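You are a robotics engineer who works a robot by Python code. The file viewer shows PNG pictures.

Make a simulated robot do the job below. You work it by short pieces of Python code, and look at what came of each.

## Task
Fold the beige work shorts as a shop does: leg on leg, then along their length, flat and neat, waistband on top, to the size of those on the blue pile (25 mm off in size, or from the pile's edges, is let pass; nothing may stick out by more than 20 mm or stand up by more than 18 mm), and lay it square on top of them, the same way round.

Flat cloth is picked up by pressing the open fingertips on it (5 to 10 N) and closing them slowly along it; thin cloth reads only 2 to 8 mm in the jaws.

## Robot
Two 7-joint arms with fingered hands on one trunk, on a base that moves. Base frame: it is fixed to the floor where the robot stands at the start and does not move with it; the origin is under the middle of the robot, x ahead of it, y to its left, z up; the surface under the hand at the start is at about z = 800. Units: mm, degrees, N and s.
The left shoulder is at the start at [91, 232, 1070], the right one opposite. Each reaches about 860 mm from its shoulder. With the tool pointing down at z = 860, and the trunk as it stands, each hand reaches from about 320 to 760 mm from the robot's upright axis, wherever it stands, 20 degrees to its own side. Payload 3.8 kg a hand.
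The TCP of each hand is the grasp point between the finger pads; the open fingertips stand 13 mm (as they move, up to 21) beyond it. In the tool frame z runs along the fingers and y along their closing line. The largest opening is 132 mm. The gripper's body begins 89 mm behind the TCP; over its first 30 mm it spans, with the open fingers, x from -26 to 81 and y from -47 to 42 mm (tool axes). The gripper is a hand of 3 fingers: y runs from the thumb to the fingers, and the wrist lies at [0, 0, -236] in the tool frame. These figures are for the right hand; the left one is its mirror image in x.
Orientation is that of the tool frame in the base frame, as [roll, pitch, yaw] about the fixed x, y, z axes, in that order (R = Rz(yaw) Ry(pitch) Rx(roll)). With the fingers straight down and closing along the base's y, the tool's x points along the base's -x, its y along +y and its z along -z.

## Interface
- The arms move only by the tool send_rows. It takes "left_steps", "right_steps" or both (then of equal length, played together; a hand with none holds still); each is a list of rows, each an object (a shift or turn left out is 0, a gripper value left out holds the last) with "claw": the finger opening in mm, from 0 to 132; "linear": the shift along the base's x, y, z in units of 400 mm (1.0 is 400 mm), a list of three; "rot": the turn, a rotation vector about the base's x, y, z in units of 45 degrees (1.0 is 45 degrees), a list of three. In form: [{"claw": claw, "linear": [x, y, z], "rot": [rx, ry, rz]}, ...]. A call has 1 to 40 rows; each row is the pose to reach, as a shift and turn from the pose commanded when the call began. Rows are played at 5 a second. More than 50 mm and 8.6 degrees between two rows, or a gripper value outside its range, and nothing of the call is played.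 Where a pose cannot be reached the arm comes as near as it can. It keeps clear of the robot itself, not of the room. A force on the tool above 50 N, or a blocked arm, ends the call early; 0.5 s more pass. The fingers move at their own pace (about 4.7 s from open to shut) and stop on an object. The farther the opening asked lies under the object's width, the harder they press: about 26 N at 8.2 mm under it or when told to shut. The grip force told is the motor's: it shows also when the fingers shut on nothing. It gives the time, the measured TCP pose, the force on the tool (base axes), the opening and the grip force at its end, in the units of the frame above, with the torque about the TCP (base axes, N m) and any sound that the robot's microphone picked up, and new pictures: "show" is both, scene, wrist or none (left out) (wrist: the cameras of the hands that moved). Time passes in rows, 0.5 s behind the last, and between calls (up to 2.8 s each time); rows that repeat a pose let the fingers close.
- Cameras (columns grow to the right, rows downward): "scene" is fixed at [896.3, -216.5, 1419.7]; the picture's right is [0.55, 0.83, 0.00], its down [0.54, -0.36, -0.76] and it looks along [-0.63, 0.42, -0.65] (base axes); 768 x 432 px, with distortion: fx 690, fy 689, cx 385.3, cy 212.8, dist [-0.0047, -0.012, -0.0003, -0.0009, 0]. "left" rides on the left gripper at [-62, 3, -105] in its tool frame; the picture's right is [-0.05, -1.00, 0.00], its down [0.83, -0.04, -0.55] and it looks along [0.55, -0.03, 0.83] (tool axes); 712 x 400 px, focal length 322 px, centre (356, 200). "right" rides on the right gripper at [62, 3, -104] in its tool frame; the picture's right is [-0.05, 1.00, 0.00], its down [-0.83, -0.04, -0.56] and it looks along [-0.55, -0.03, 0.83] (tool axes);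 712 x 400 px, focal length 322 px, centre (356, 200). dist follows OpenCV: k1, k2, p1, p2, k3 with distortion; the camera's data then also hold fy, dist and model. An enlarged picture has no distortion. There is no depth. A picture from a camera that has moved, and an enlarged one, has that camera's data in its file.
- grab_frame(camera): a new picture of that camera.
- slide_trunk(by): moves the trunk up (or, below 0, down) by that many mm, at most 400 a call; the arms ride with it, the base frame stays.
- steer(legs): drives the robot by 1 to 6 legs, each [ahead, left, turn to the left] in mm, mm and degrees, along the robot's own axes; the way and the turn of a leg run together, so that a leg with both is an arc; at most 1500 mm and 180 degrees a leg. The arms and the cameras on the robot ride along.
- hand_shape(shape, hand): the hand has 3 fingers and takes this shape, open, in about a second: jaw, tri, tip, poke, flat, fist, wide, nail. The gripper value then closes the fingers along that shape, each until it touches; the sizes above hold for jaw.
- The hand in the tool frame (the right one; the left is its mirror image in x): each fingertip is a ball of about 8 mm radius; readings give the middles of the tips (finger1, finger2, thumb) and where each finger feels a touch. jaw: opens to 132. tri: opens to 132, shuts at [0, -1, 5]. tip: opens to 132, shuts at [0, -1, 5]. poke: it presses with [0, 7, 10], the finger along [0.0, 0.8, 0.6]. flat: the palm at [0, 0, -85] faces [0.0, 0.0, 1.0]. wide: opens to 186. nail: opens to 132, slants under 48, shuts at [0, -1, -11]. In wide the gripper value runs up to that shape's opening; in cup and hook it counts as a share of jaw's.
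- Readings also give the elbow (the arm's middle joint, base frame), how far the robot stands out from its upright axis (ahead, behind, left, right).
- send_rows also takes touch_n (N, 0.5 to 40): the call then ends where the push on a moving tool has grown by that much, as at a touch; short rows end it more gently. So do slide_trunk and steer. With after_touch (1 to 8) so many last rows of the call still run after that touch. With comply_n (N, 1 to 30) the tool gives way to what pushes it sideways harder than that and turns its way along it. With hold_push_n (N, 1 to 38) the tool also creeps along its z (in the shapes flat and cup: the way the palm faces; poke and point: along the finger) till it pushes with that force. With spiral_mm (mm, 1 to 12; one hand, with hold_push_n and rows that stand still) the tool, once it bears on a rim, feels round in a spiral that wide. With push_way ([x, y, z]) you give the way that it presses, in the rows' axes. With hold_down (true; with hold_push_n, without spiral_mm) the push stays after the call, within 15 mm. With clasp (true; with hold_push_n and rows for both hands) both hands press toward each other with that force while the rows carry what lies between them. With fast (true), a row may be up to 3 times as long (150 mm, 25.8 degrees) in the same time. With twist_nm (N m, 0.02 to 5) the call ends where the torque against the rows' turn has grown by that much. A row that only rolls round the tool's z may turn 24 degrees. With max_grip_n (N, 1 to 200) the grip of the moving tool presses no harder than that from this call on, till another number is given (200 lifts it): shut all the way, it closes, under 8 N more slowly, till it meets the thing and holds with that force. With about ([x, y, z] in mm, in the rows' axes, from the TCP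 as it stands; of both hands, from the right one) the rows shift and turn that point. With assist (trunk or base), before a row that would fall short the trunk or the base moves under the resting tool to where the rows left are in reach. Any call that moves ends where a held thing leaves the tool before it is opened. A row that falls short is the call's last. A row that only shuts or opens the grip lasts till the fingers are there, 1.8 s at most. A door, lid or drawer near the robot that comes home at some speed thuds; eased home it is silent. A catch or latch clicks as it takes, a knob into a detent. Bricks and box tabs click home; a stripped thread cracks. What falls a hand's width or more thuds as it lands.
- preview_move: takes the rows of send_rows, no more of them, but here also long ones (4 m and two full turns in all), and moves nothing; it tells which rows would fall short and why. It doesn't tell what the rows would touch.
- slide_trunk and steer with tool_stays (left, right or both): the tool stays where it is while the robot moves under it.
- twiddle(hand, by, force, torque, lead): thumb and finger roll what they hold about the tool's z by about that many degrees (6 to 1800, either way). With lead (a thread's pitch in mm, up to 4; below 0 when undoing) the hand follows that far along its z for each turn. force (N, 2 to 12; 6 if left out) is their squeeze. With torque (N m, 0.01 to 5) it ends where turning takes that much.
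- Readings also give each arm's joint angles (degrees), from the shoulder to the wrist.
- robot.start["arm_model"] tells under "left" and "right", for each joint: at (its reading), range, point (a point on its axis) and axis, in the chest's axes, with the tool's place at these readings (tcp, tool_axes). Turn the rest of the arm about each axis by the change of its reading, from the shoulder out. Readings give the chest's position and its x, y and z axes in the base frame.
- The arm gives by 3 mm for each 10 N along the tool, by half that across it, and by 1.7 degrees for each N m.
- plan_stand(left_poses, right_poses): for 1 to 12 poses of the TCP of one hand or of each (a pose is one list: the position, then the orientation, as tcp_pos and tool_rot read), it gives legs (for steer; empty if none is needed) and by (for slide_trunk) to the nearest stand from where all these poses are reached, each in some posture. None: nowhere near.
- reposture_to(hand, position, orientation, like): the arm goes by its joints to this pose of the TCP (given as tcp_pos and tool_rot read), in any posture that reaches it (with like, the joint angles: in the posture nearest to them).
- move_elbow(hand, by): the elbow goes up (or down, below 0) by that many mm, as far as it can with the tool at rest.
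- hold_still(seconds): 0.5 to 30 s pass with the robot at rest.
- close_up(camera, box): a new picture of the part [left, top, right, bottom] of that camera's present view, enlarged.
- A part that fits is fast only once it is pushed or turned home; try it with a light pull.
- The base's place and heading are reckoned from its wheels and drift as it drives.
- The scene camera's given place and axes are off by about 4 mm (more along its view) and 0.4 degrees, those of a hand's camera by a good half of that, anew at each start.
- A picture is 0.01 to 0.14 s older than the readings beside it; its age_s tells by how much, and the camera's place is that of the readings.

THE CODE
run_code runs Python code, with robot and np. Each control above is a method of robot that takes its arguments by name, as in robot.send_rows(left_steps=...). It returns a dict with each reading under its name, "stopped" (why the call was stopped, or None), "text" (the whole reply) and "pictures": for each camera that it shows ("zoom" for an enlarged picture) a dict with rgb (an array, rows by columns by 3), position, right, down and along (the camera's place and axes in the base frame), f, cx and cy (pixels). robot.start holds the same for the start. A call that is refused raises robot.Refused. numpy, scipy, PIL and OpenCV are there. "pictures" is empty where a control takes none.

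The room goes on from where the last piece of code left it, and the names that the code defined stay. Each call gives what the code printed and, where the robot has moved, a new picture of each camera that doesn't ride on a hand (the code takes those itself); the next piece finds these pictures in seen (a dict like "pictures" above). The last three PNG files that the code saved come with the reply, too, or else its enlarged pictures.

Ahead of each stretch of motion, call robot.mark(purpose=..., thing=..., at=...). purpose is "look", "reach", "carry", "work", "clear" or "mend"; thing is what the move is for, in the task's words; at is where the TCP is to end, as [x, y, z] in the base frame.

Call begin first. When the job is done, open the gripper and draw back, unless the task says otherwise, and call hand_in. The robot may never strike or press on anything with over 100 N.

Request:
begin()

```text
The code runs in /workdir/runs/start0.
time_s: 0.0
left_tcp_pos: [483.5, 322.7, 1001.5]
left_tool_rot: [179.9, 0.3, 179.7]
left_ft_force: [0.0, 0.0, 0.0]
left_ft_torque: [0.0, 0.0, 0.0]
left_gripper_width: 132.0
left_finger_force: 0.1
left_shape: jaw
left_fingertips: [[-11.6, 73.9, 4.9], [12.0, 74.1, 4.9], [0.9, -74.8, 3.6]]
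left_joint angles: [138.1, 91.0, -90.2, 102.4, -68.0, 97.9, -49.3]
left_elbow: [242.7, 494.1, 1185.1]
right_tcp_pos: [487.9, -132.4, 1047.8]
right_tool_rot: [179.9, -0.1, 179.9]
right_ft_force: [0.0, 0.0, 0.0]
right_ft_torque: [0.0, 0.0, 0.0]
right_gripper_width: 132.0
right_finger_force: 0.1
right_shape: jaw
right_fingertips: [[12.0, 74.1, 4.3], [-11.9, 74.0, 5.1], [-0.2, -75.1, 4.6]]
right_joint angles: [145.0, 64.6, -86.8, 95.3, 119.5, -97.6, -27.3]
right_elbow: [329.9, -380.8, 1230.0]
trunk travel left (down, up): [-357.0, 124.0]
robot x, y, heading: [-0.8, -0.7, -0.1]
stands out: [570.0, 280.0, 570.0, 450.0]
chest position: [45.2, -0.1, 1056.1]
chest axes: [[0.8792, 0.0, -0.4765], [0.0, 1.0, 0.0], [0.4765, 0.0, 0.8792]]
at 0 s; pictures: scene
```

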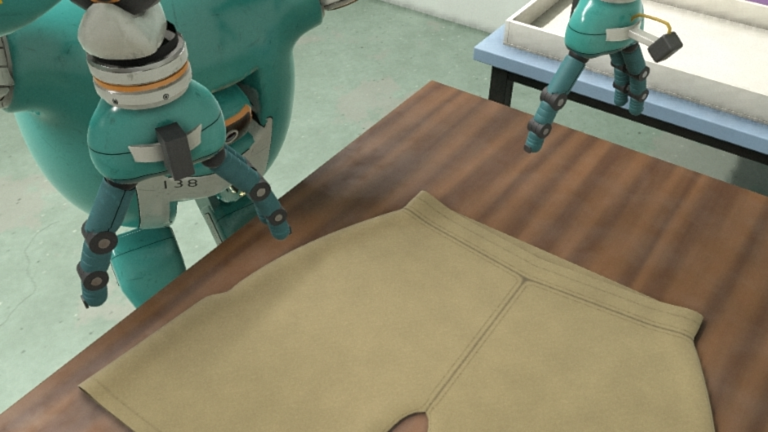

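```python
from PIL import Image
import json
print({k:(v if k not in('pictures','text') else None) for k,v in robot.start.items()})
P={}
for c in ['scene','left','right']:
    r=robot.grab_frame(camera=c)
    p=r['pictures'][c]; P[c]=p
    print(c,{k:v for k,v in p.items() if k!='rgb'})
    Image.fromarray(p['rgb']).resize((p['rgb'].shape[1]*2,p['rgb'].shape[0]*2),Image.LANCZOS).save(f'{c}0.png')
```

```text
{'stopped': None, 'text': None, 'time_s': 0.0, 'left_tcp_pos': [483.5, 322.7, 1001.5], 'left_tool_rot': [179.9, 0.3, 179.7], 'left_ft_force': [0.0, 0.0, 0.0], 'left_ft_torque': [0.0, 0.0, 0.0], 'left_gripper_width': 132.0, 'left_finger_force': 0.1, 'left_shape': 'jaw', 'left_fingertips': [[-11.6, 73.9, 4.9], [12.0, 74.1, 4.9], [0.9, -74.8, 3.6]], 'left_joint angles': [138.1, 91.0, -90.2, 102.4, -68.0, 97.9, -49.3], 'left_elbow': [242.7, 494.1, 1185.1], 'right_tcp_pos': [487.9, -132.4, 1047.8], 'right_tool_rot': [179.9, -0.1, 179.9], 'right_ft_force': [0.0, 0.0, 0.0], 'right_ft_torque': [0.0, 0.0, 0.0], 'right_gripper_width': 132.0, 'right_finger_force': 0.1, 'right_shape': 'jaw', 'right_fingertips': [[12.0, 74.1, 4.3], [-11.9, 74.0, 5.1], [-0.2, -75.1, 4.6]], 'right_joint angles': [145.0, 64.6, -86.8, 95.3, 119.5, -97.6, -27.3], 'right_elbow': [329.9, -380.8, 1230.0], 'trunk travel left (down, up)': [-357.0, 124.0], 'robot x, y, heading': [-0.8, -0.7, -0.1], 'stands out': [570.0, 280.0, 570.0, 450.0], 'chest position': [45.2, -0.1, 1056.1], 'chest axes': [[0.8792, 0.0, -0.4765], [0.0, 1.0, 0.0], [0.4765, 0.0, 0.8792]], 'pictures': None, 'arm_model': {'left': {'at': [138.1, 90.96, -90.23, 102.41, -68.04, 97.92, -49.26], 'range': [[-66.0, 170.0], [-23.0, 147.0], [-147.0, 147.0], [2.0, 144.0], [-164.0, 164.0], [-115.0, 115.0], [-172.0, 172.0]], 'point': [[20.0, 173.9, 0.0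], [33.6, 232.4, 34.0], [51.7, 315.2, 80.7], [112.9, 494.2, 207.2], [178.4, 454.0, 270.6], [297.7, 322.4, 367.8], [324.1, 322.4, 319.6]], 'axis': [[0.0, -0.9553, -0.2955], [-0.7443, -0.1974, 0.638], [-0.1866, -0.8558, -0.4825], [0.7417, 0.1993, -0.6405], [-0.5891, 0.6501, -0.4799], [0.5748, 0.7546, 0.3166], [-0.4814, -0.001, 0.8765]], 'slides': [False, False, False, False, False, False, False], 'tcp': [411.4, 322.6, 160.6], 'tool_axes': [[-0.8765, 0.0048, -0.4814], [0.0037, 1.0, 0.0032], [0.4814, 0.001, -0.8765]]}, 'right': {'at': [145.01, 64.6, -86.76, 95.33, 119.54, -97.61, -27.3], 'range': [[-66.0, 170.0], [-23.0, 147.0], [-147.0, 147.0], [2.0, 144.0], [-164.0, 164.0], [-115.0, 115.0], [-172.0, 172.0]], 'point': [[20.0, -173.9, 0.0], [31.7, -231.9, 35.4], [69.2, -284.1, 107.7], [167.9, -381.2, 288.4], [212.5, -311.1, 343.4], [280.8, -133.1, 411.3], [307.0, -132.9, 362.9]], 'axis': [[0.0, -0.9553, 0.2955], [0.8192, -0.1695, -0.5478], [0.3881, -0.5395, 0.7472], [-0.8418, 0.1226, 0.5257], [0.3375, 0.8796, 0.3354], [0.7816, -0.4604, 0.4209], [0.4753, 0.0025, -0.8798]], 'slides': [False, False, False, False, False, False, False], 'tcp': [393.2, -132.5, 203.4], 'tool_axes': [[-0.8798, 0.002, -0.4753], [0.0005, 1.0, 0.0032], [0.4753, 0.0025, -0.8798]]}}}
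scene {'position': array([ 896.3, -216.5, 1419.7]), 'right': array([0.5545, 0.8322, 0.    ]), 'down': array([ 0.5429, -0.3617, -0.758 ]), 'along': array([-0.6308,  0.4203, -0.6523]), 'f': 690.0, 'cx': 385.3, 'cy': 212.8, 'fy': 689.0, 'dist': array([-0.0047, -0.012 , -0.0003, -0.0009,  0.    ]), 'model': 'radial', 'age_s': 0.094}
left {'position': array([ 545. ,  325.7, 1106.7]), 'right': array([ 0.0491, -0.9988, -0.0011]), 'down': array([-0.8337, -0.0416,  0.5507]), 'along': array([-0.55  , -0.0261, -0.8347]), 'f': 322.3, 'cx': 356.0, 'cy': 200.0, 'age_s': 0.081}
right {'position': array([ 425.6, -129.2, 1153. ]), 'right': array([0.0521, 0.9987, 0.0028]), 'down': array([ 0.8314, -0.045 ,  0.5539]), 'along': array([ 0.5532, -0.0265, -0.8326]), 'f': 322.3, 'cx': 356.0, 'cy': 200.0, 'age_s': 0.08}
at 0 s; pictures: scene0.png, left0.png, right0.png
```

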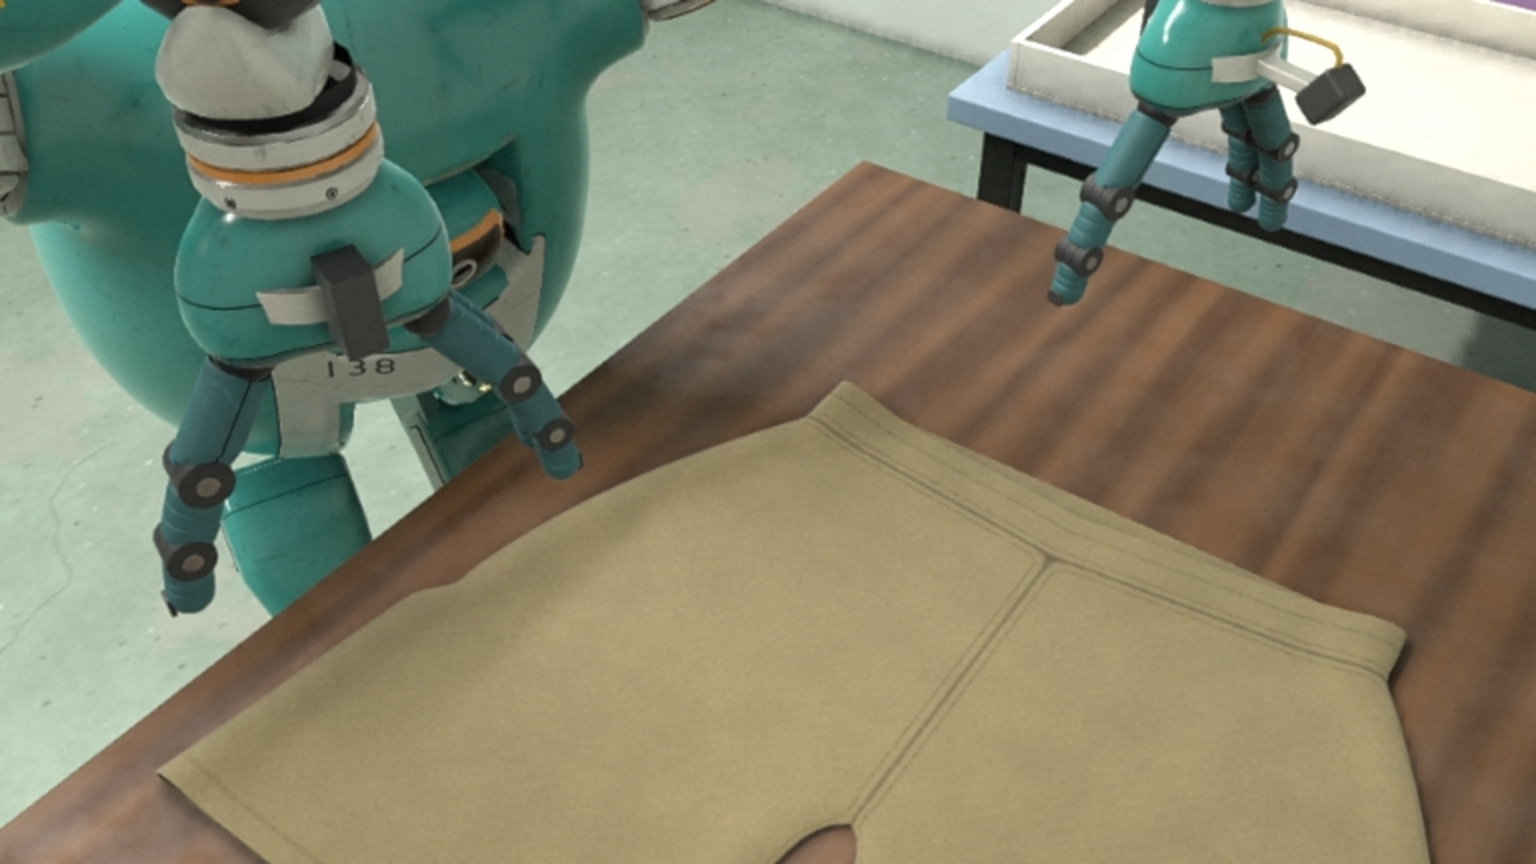

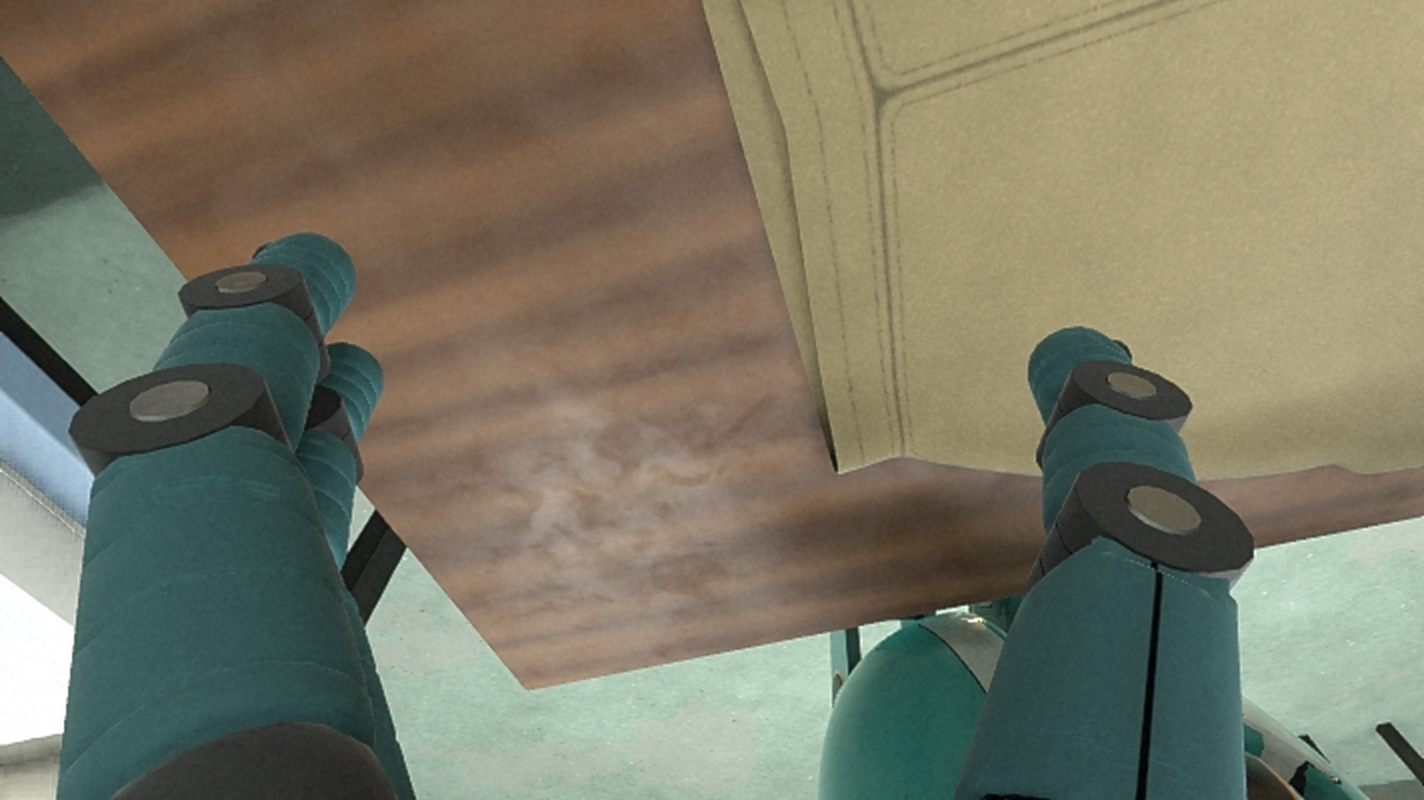

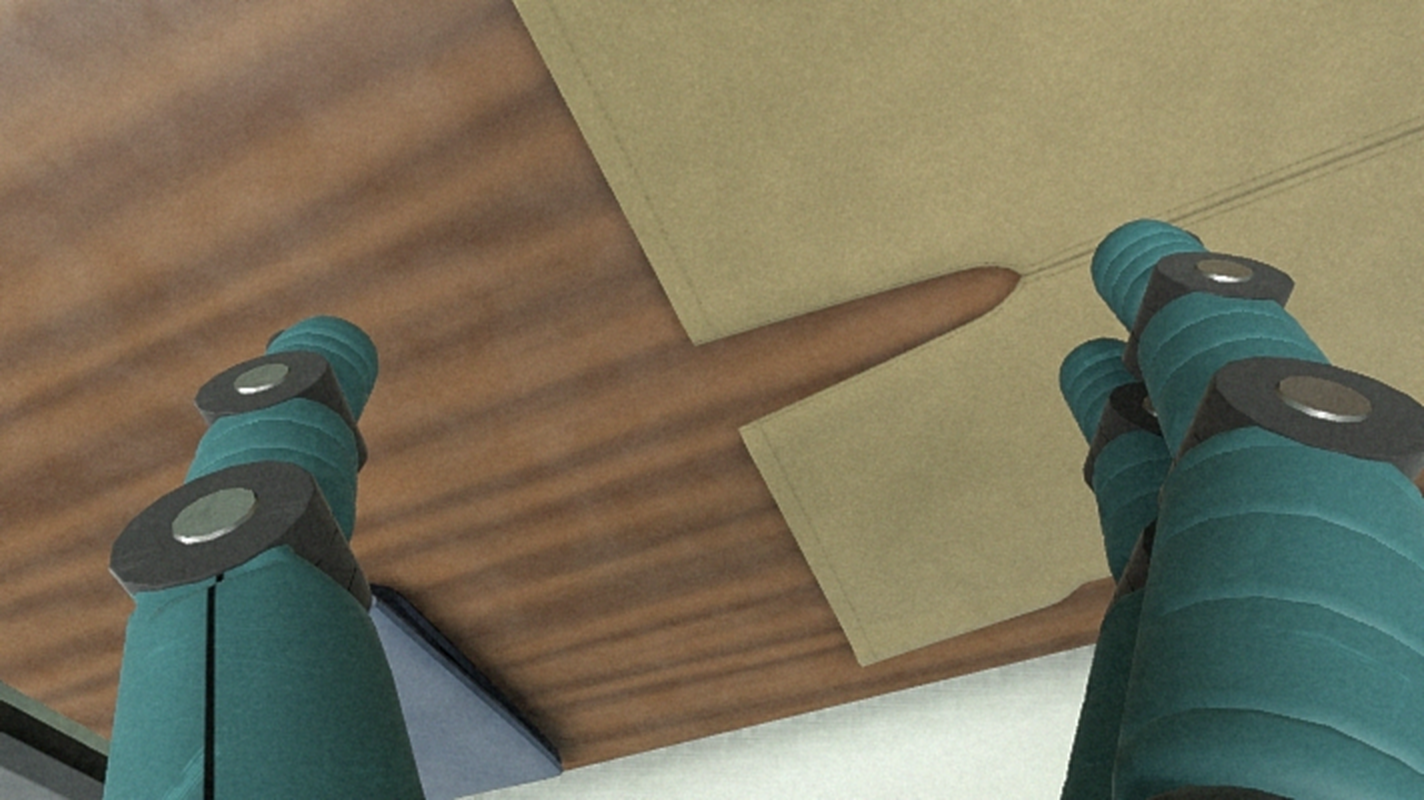

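```python
import cv2
from PIL import ImageDraw
def proj(p,X):
    X=np.asarray(X,float); d=X-p['position']
    x=d@p['right']; y=d@p['down']; z=d@p['along']
    x=x/z;y=y/z
    if p.get('dist') is not None:
        k1,k2,p1,p2,k3=p['dist']; r2=x*x+y*y
        f=1+k1*r2+k2*r2**2+k3*r2**3
        x,y=x*f+2*p1*x*y+p2*(r2+2*x*x), y*f+p1*(r2+2*y*y)+2*p2*x*y
    return np.stack([p['f']*x+p['cx'],p.get('fy',p['f'])*y+p['cy'],z],-1)
def ray(p,u,v):
    x=(u-p['cx'])/p['f'];y=(v-p['cy'])/p.get('fy',p['f'])
    if p.get('dist') is not None:
        q=cv2.undistortPoints(np.array([[[x,y]]],float),np.eye(3),np.array(p['dist']))[0,0]; x,y=q
    d=p['along']+x*p['right']+y*p['down']; return d/np.linalg.norm(d)
def unp(p,u,v,z=800):
    d=ray(p,u,v); return p['position']+d*(z-p['position'][2])/d[2]
def ortho(p,z=800,xr=(150,1150),yr=(-800,700),s=1.0,grid=50):
    # image: up = +x, left = +y
    xs=np.arange(xr[1],xr[0],-1/s); ys=np.arange(yr[1],yr[0],-1/s)
    X,Y=np.meshgrid(xs,ys,indexing='ij')
    q=proj(p,np.stack([X,Y,np.full_like(X,z)],-1))
    u=q[...,0].astype('f4');v=q[...,1].astype('f4')
    dd=np.stack([X,Y,np.full_like(X,z)],-1)-p['position']
    bad=(q[...,2]<=0)|((dd@p['along'])/np.linalg.norm(dd,axis=-1)<0.5)
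    u[bad]=-10
    im=cv2.remap(p['rgb'],u,v,cv2.INTER_CUBIC)
    im=Image.fromarray(im)
    if grid:
        d=ImageDraw.Draw(im,'RGBA')
        for x in range(int(np.ceil(xr[0]/grid)*grid),xr[1],grid):
            d.line([(0,(xr[1]-x)*s),(im.size[0],(xr[1]-x)*s)],fill=(255,255,255,70)); d.text((2,(xr[1]-x)*s),str(x),fill=(255,255,0))
        for y in range(int(np.ceil(yr[0]/grid)*grid),yr[1],grid):
            d.line([((yr[1]-y)*s,0),((yr[1]-y)*s,im.size[1])],fill=(255,255,255,70)); d.text(((yr[1]-y)*s+2,2),str(y),fill=(255,255,0))
    return im
for c in P: ortho(P[c]).save(f'o_{c}.png')
```

```text
at 0 s; pictures: o_scene.png, o_left.png, o_right.png
```

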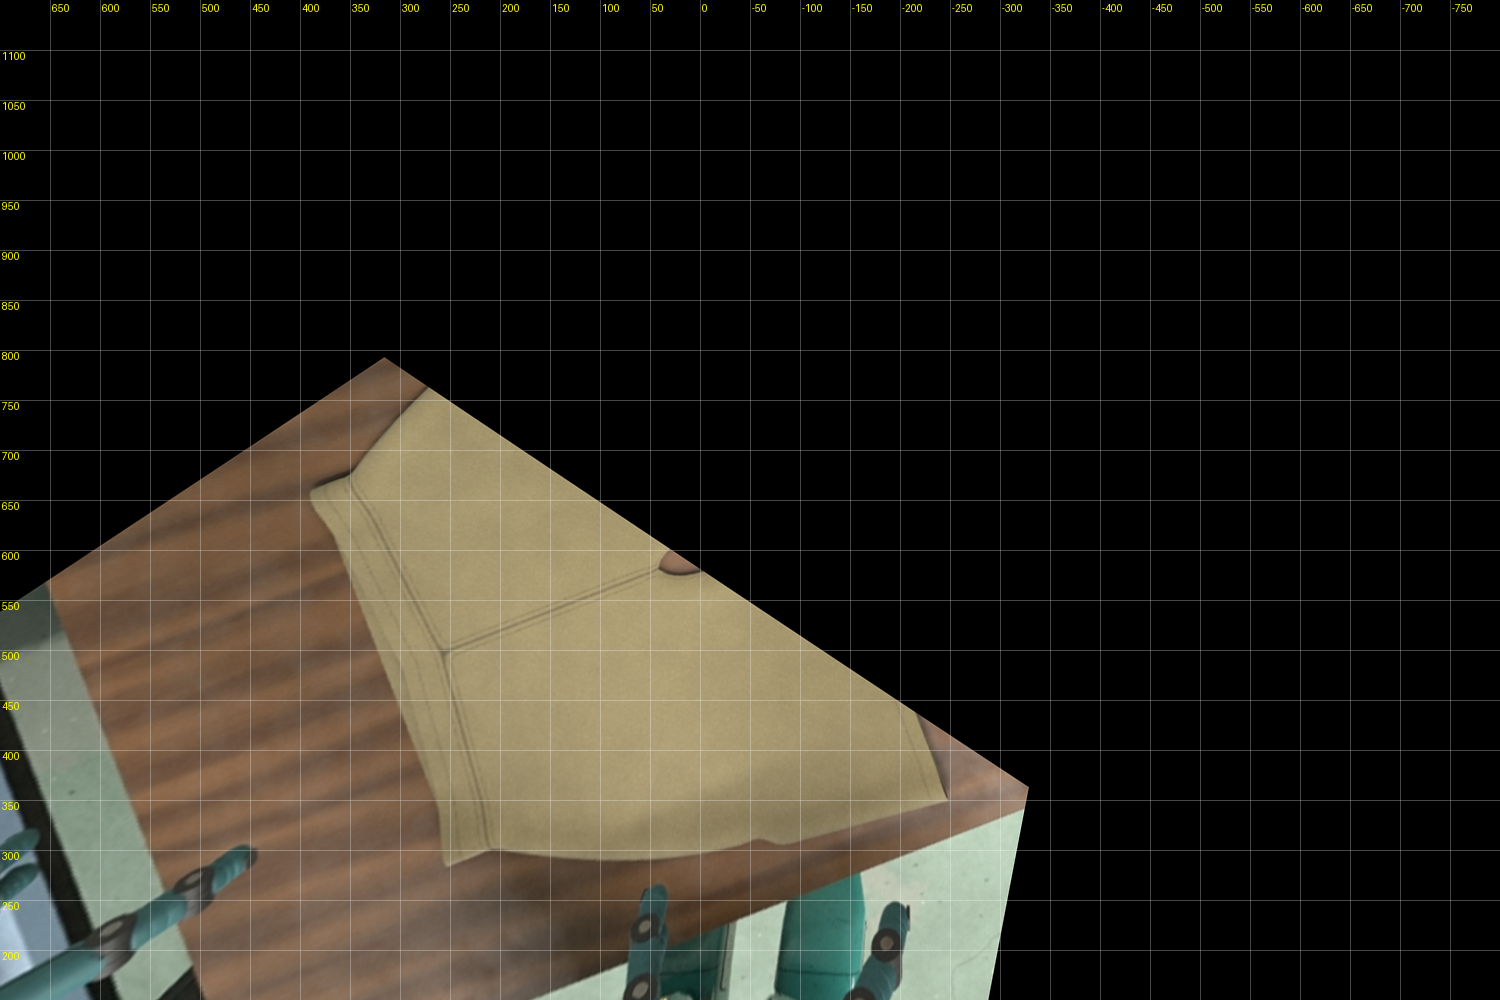

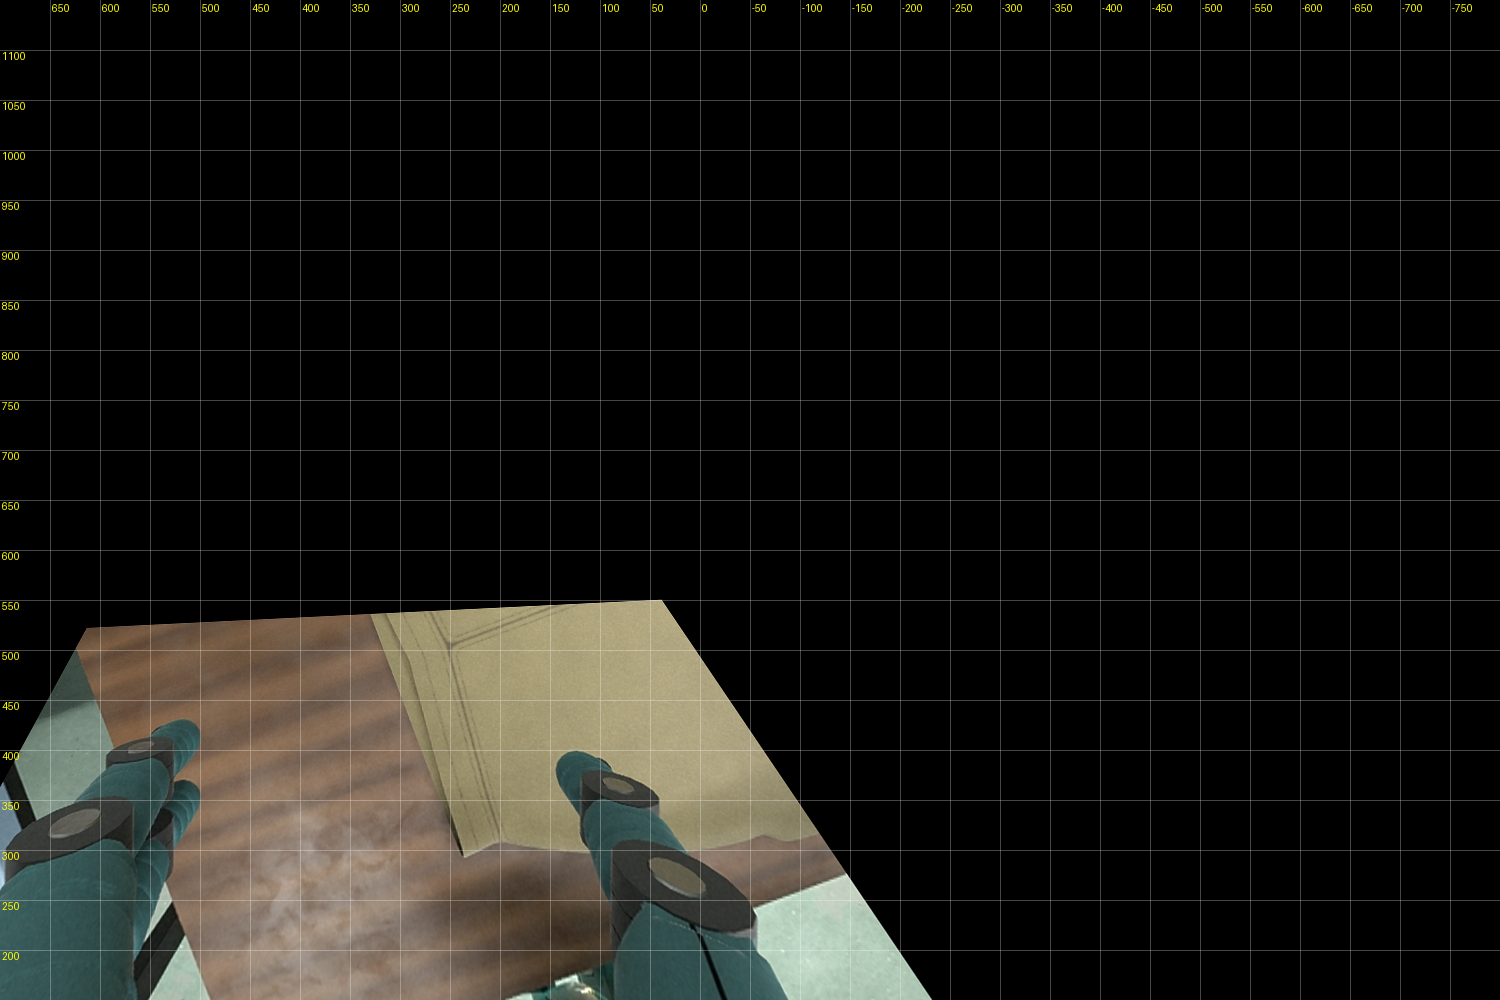

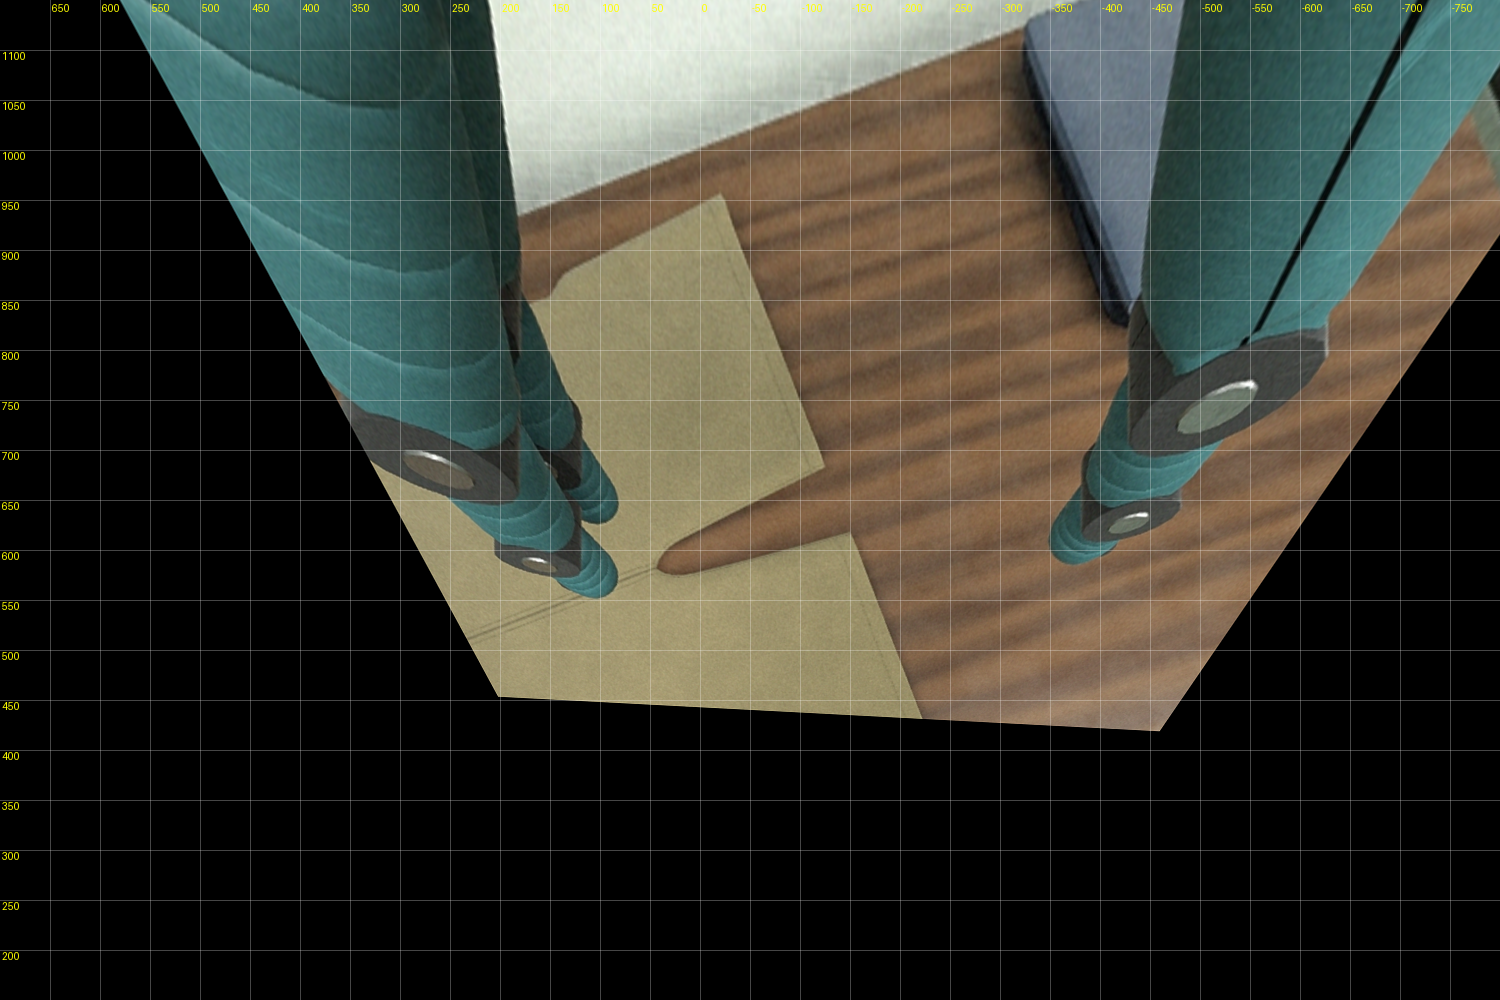

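```python
from scipy.spatial.transform import Rotation as Rot, Slerp
TH=np.radians(21.3)
U=np.array([np.cos(TH),np.sin(TH),0]);V=np.array([-np.sin(TH),np.cos(TH),0]);Z=np.array([0,0,1.])
def W(u,v,z): return u*U+v*V+z*Z
def T(p): p=np.asarray(p,float); return np.array([p@U,p@V,p[2]]).round(1)
def RE(e): return Rot.from_euler('xyz',e,degrees=True)
def ER(R): return R.as_euler('xyz',degrees=True).round(1)
DOWN=RE([180,0,180])
last=robot.start
def cur(h): return np.array(last[h+'_tcp_pos'],float),RE(last[h+'_tool_rot'])
def rows_from(h,poses,start=None):
    p0,R0=start if start is not None else cur(h)
    out=[]
    for p,R,c in poses:
        r={'linear':list(map(float,(np.asarray(p)-p0)/400)),'rot':list(map(float,(R*R0.inv()).as_rotvec(degrees=True)/45))}
        if c is not None: r['claw']=float(c)
        out.append(r)
    return out
def seg(p0,R0,p1,R1,n,c=None,ease=True):
    s=Slerp([0,1],Rot.concatenate([R0,R1])); out=[]
    for i in range(1,n+1):
        t=i/n
        if ease: t=0.5*t+0.5*(t*t*(3-2*t))
        out.append((p0+(np.asarray(p1)-p0)*t,s(t),c))
    return out
def rep(r,keys=('tcp_pos','tool_rot','ft_force','gripper_width','finger_force')):
    print('t',r.get('time_s'),'stopped',r['stopped'])
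    for h in('left','right'):
        if h+'_tcp_pos' in r: print(h,'uvz',T(r[h+'_tcp_pos']),*[f"{k}={r.get(h+'_'+k)}" for k in keys])
def orthoT(p,z=800,ur=(150,1000),vr=(-1100,300),s=1.0,grid=50):
    us=np.arange(ur[1],ur[0],-1/s); vs=np.arange(vr[1],vr[0],-1/s)
    A,B=np.meshgrid(us,vs,indexing='ij')
    X=A[...,None]*U+B[...,None]*V+z*Z
    q=proj(p,X); u=q[...,0].astype('f4');v=q[...,1].astype('f4')
    dd=X-p['position']; bad=(q[...,2]<=0)|((dd@p['along'])/np.linalg.norm(dd,axis=-1)<0.5)
    u[bad]=-10
    im=Image.fromarray(cv2.remap(p['rgb'],u,v,cv2.INTER_CUBIC))
    if grid:
        d=ImageDraw.Draw(im,'RGBA')
        for x in range(int(np.ceil(ur[0]/grid)*grid),ur[1],grid):
            d.line([(0,(ur[1]-x)*s),(im.size[0],(ur[1]-x)*s)],fill=(255,255,255,60)); d.text((2,(ur[1]-x)*s),str(x),fill=(255,255,0))
        for y in range(int(np.ceil(vr[0]/grid)*grid),vr[1],grid):
            d.line([((vr[1]-y)*s,0),((vr[1]-y)*s,im.size[1])],fill=(255,255,255,60)); d.text(((vr[1]-y)*s+2,2),str(y),fill=(255,255,0))
    return im
p0,R0=cur('right')
p1=np.array([640,-330,1090.]); R1=Rot.from_euler('z',-22,degrees=True)*Rot.from_euler('y',-12,degrees=True)*DOWN
print(R1.as_matrix())
rows=rows_from('right',seg(p0,R0,p1,R1,9))
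r=robot.preview_move(right_steps=rows); print(r['text'])
z=robot.close_up(camera='right',box=[160,270,320,400])
```

```text
[[-9.06922663e-01  3.74606593e-01  1.92772363e-01]
 [ 3.66420541e-01  9.27183855e-01 -7.78850902e-02]
 [-2.07911691e-01  1.45716772e-16 -9.78147601e-01]]
every row is in reach
right fingertips at the last pose, as now bent (base frame): [[658.0, -257.0, 1083.0], [679.0, -266.0, 1088.0], [613.0, -400.0, 1086.0]]
at 0 s; pictures: scene, 006_zoom.png
```

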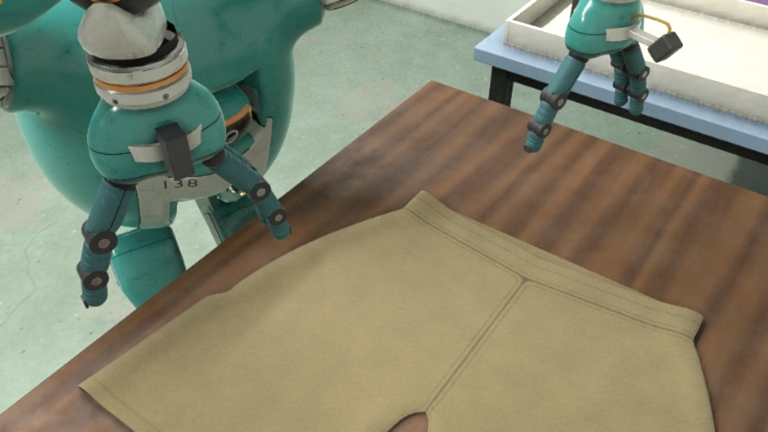

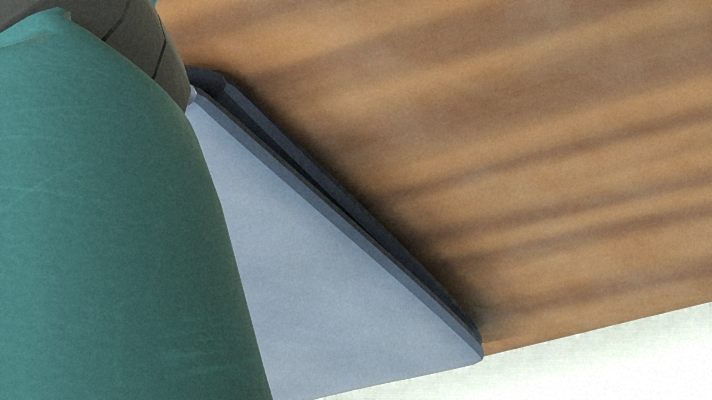

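```python
robot.mark(purpose='look',thing='blue pile',at=list(map(float,p1)))
last=robot.send_rows(right_steps=rows,show='wrist'); rep(last)
P1=robot.grab_frame(camera='right')['pictures']['right']
Image.fromarray(P1['rgb'][::-1,::-1]).resize((1424,800),Image.LANCZOS).save('r1.png')
orthoT(P1,z=825,ur=(450,1000),vr=(-1100,-500),s=2).save('o1.png')
```

```text
t 2.2 stopped None
left uvz [ 568.   125.  1001.3] tcp_pos=[483.8, 322.8, 1001.3] tool_rot=[179.9, 0.3, 179.7] ft_force=[-0.1, 0.0, -0.1] gripper_width=132.0 finger_force=0.0
right uvz [ 476.2 -540.2 1089.8] tcp_pos=[639.9, -330.3, 1089.8] tool_rot=[-180.0, 11.7, 157.8] ft_force=[0.1, -0.1, 0.1] gripper_width=132.0 finger_force=0.0
at 2 s; pictures: scene, r1.png, o1.png
```

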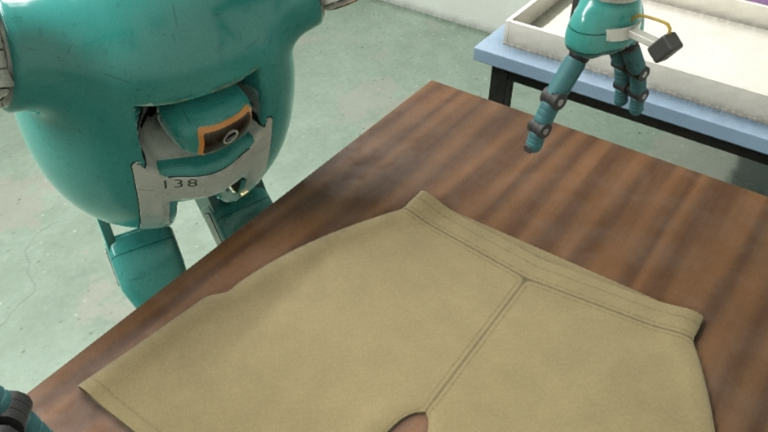

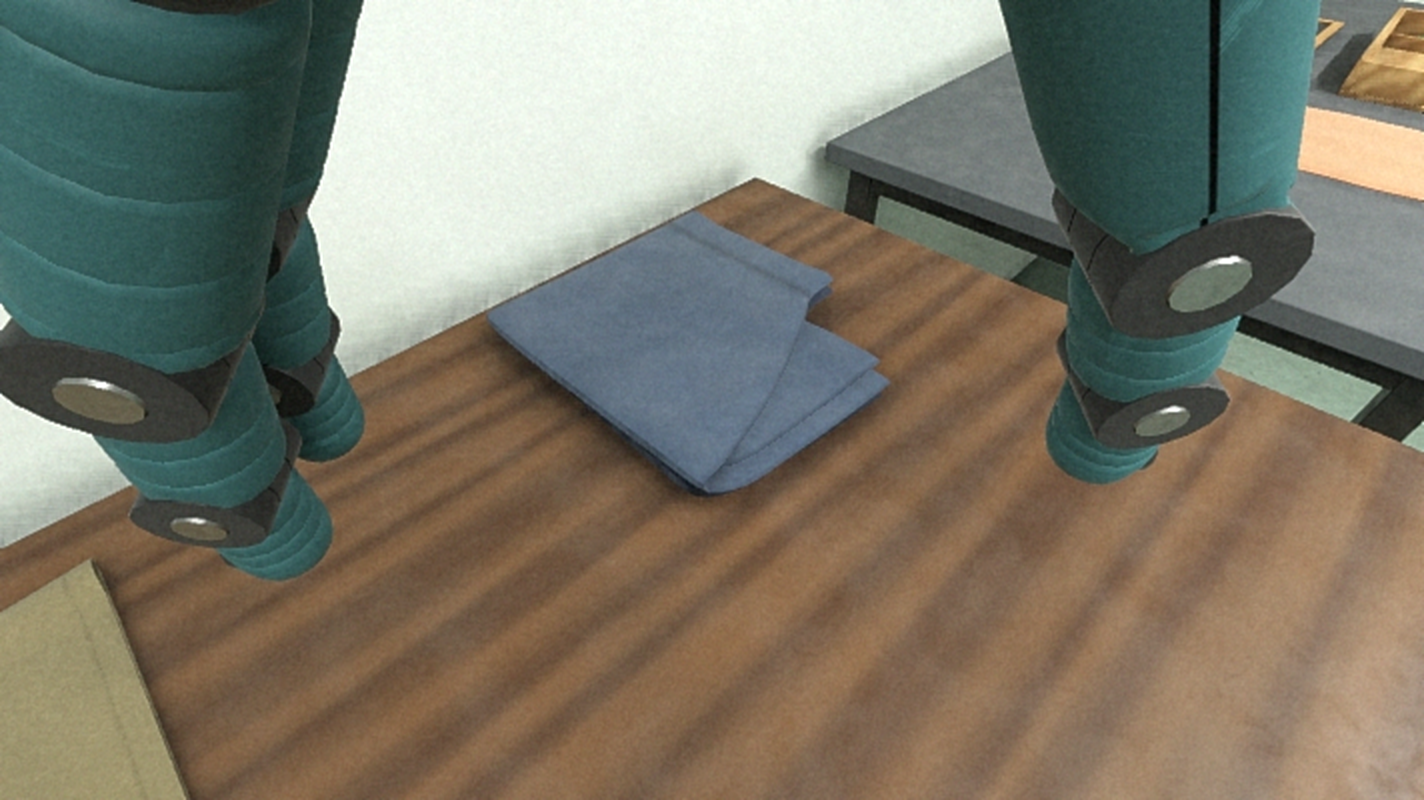

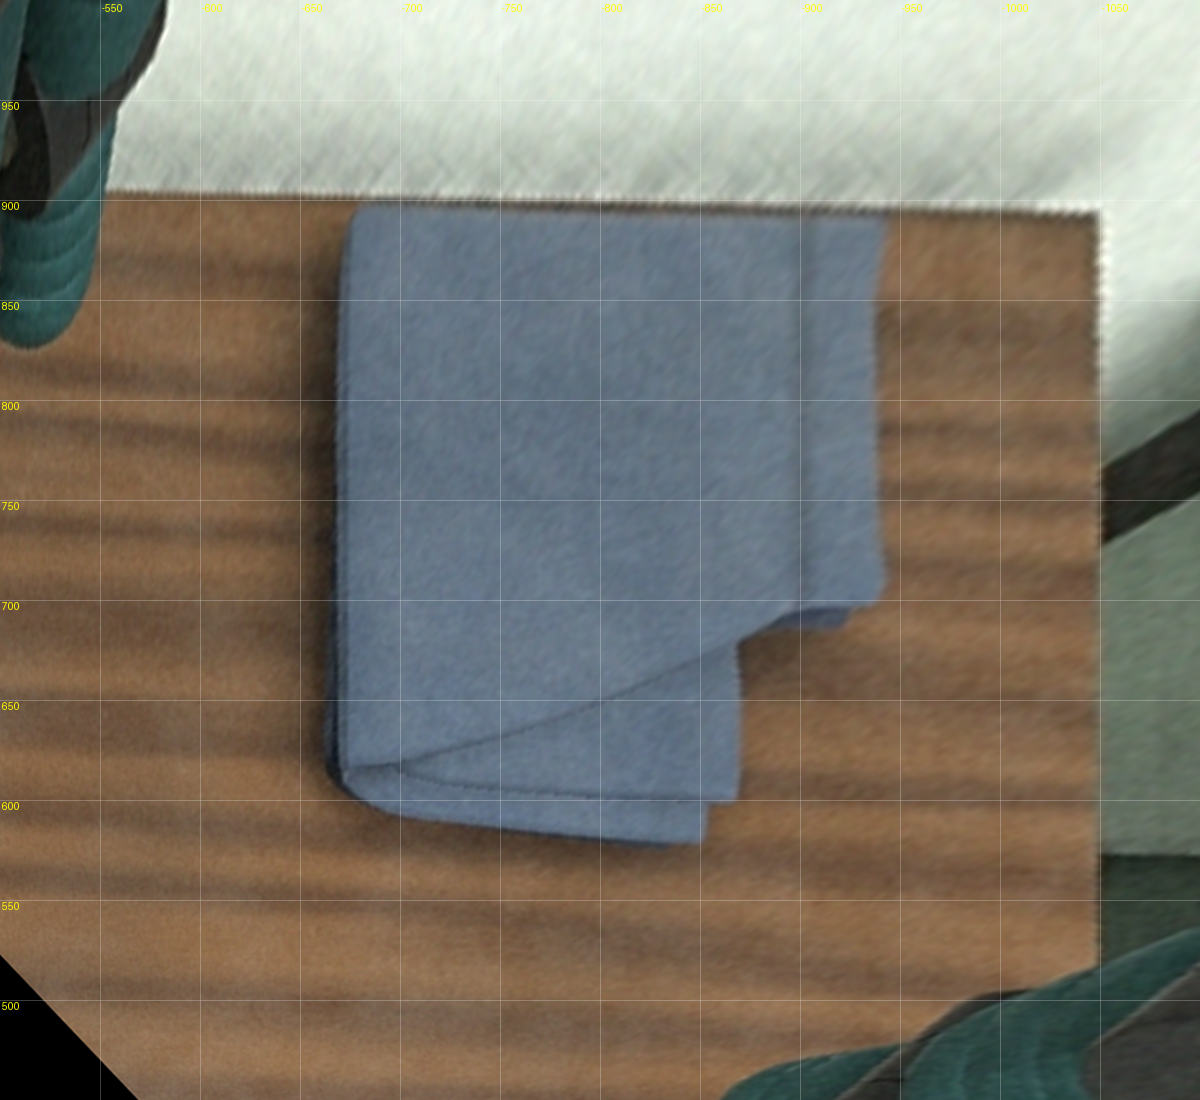

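```python
zz=robot.close_up(camera='right',box=[240,140,490,320])['pictures']['zoom']
print({k:v for k,v in zz.items() if k!='rgb'},zz['rgb'].shape)
Image.fromarray(zz['rgb'][::-1,::-1]).resize((zz['rgb'].shape[1]*2,zz['rgb'].shape[0]*2),Image.LANCZOS).save('z1.png')
z2=robot.close_up(camera='right',box=[255,140,385,270])['pictures']['zoom']
Image.fromarray(z2['rgb'][::-1,::-1]).resize((z2['rgb'].shape[1]*2,z2['rgb'].shape[0]*2),Image.LANCZOS).save('z2.png')
orthoT(zz,z=825,ur=(550,950),vr=(-1000,-600),s=3).save('o1.png')
```

```text
{'position': array([ 565. , -296. , 1180.4]), 'right': array([0.4221, 0.9065, 0.0113]), 'down': array([ 0.6334, -0.3038,  0.7117]), 'along': array([ 0.6484, -0.2933, -0.7024]), 'f': 716.2, 'cx': 336.0, 'cy': 133.3, 'age_s': 0.104} (400, 712, 3)
at 2 s; pictures: z1.png, z2.png, o1.png
```

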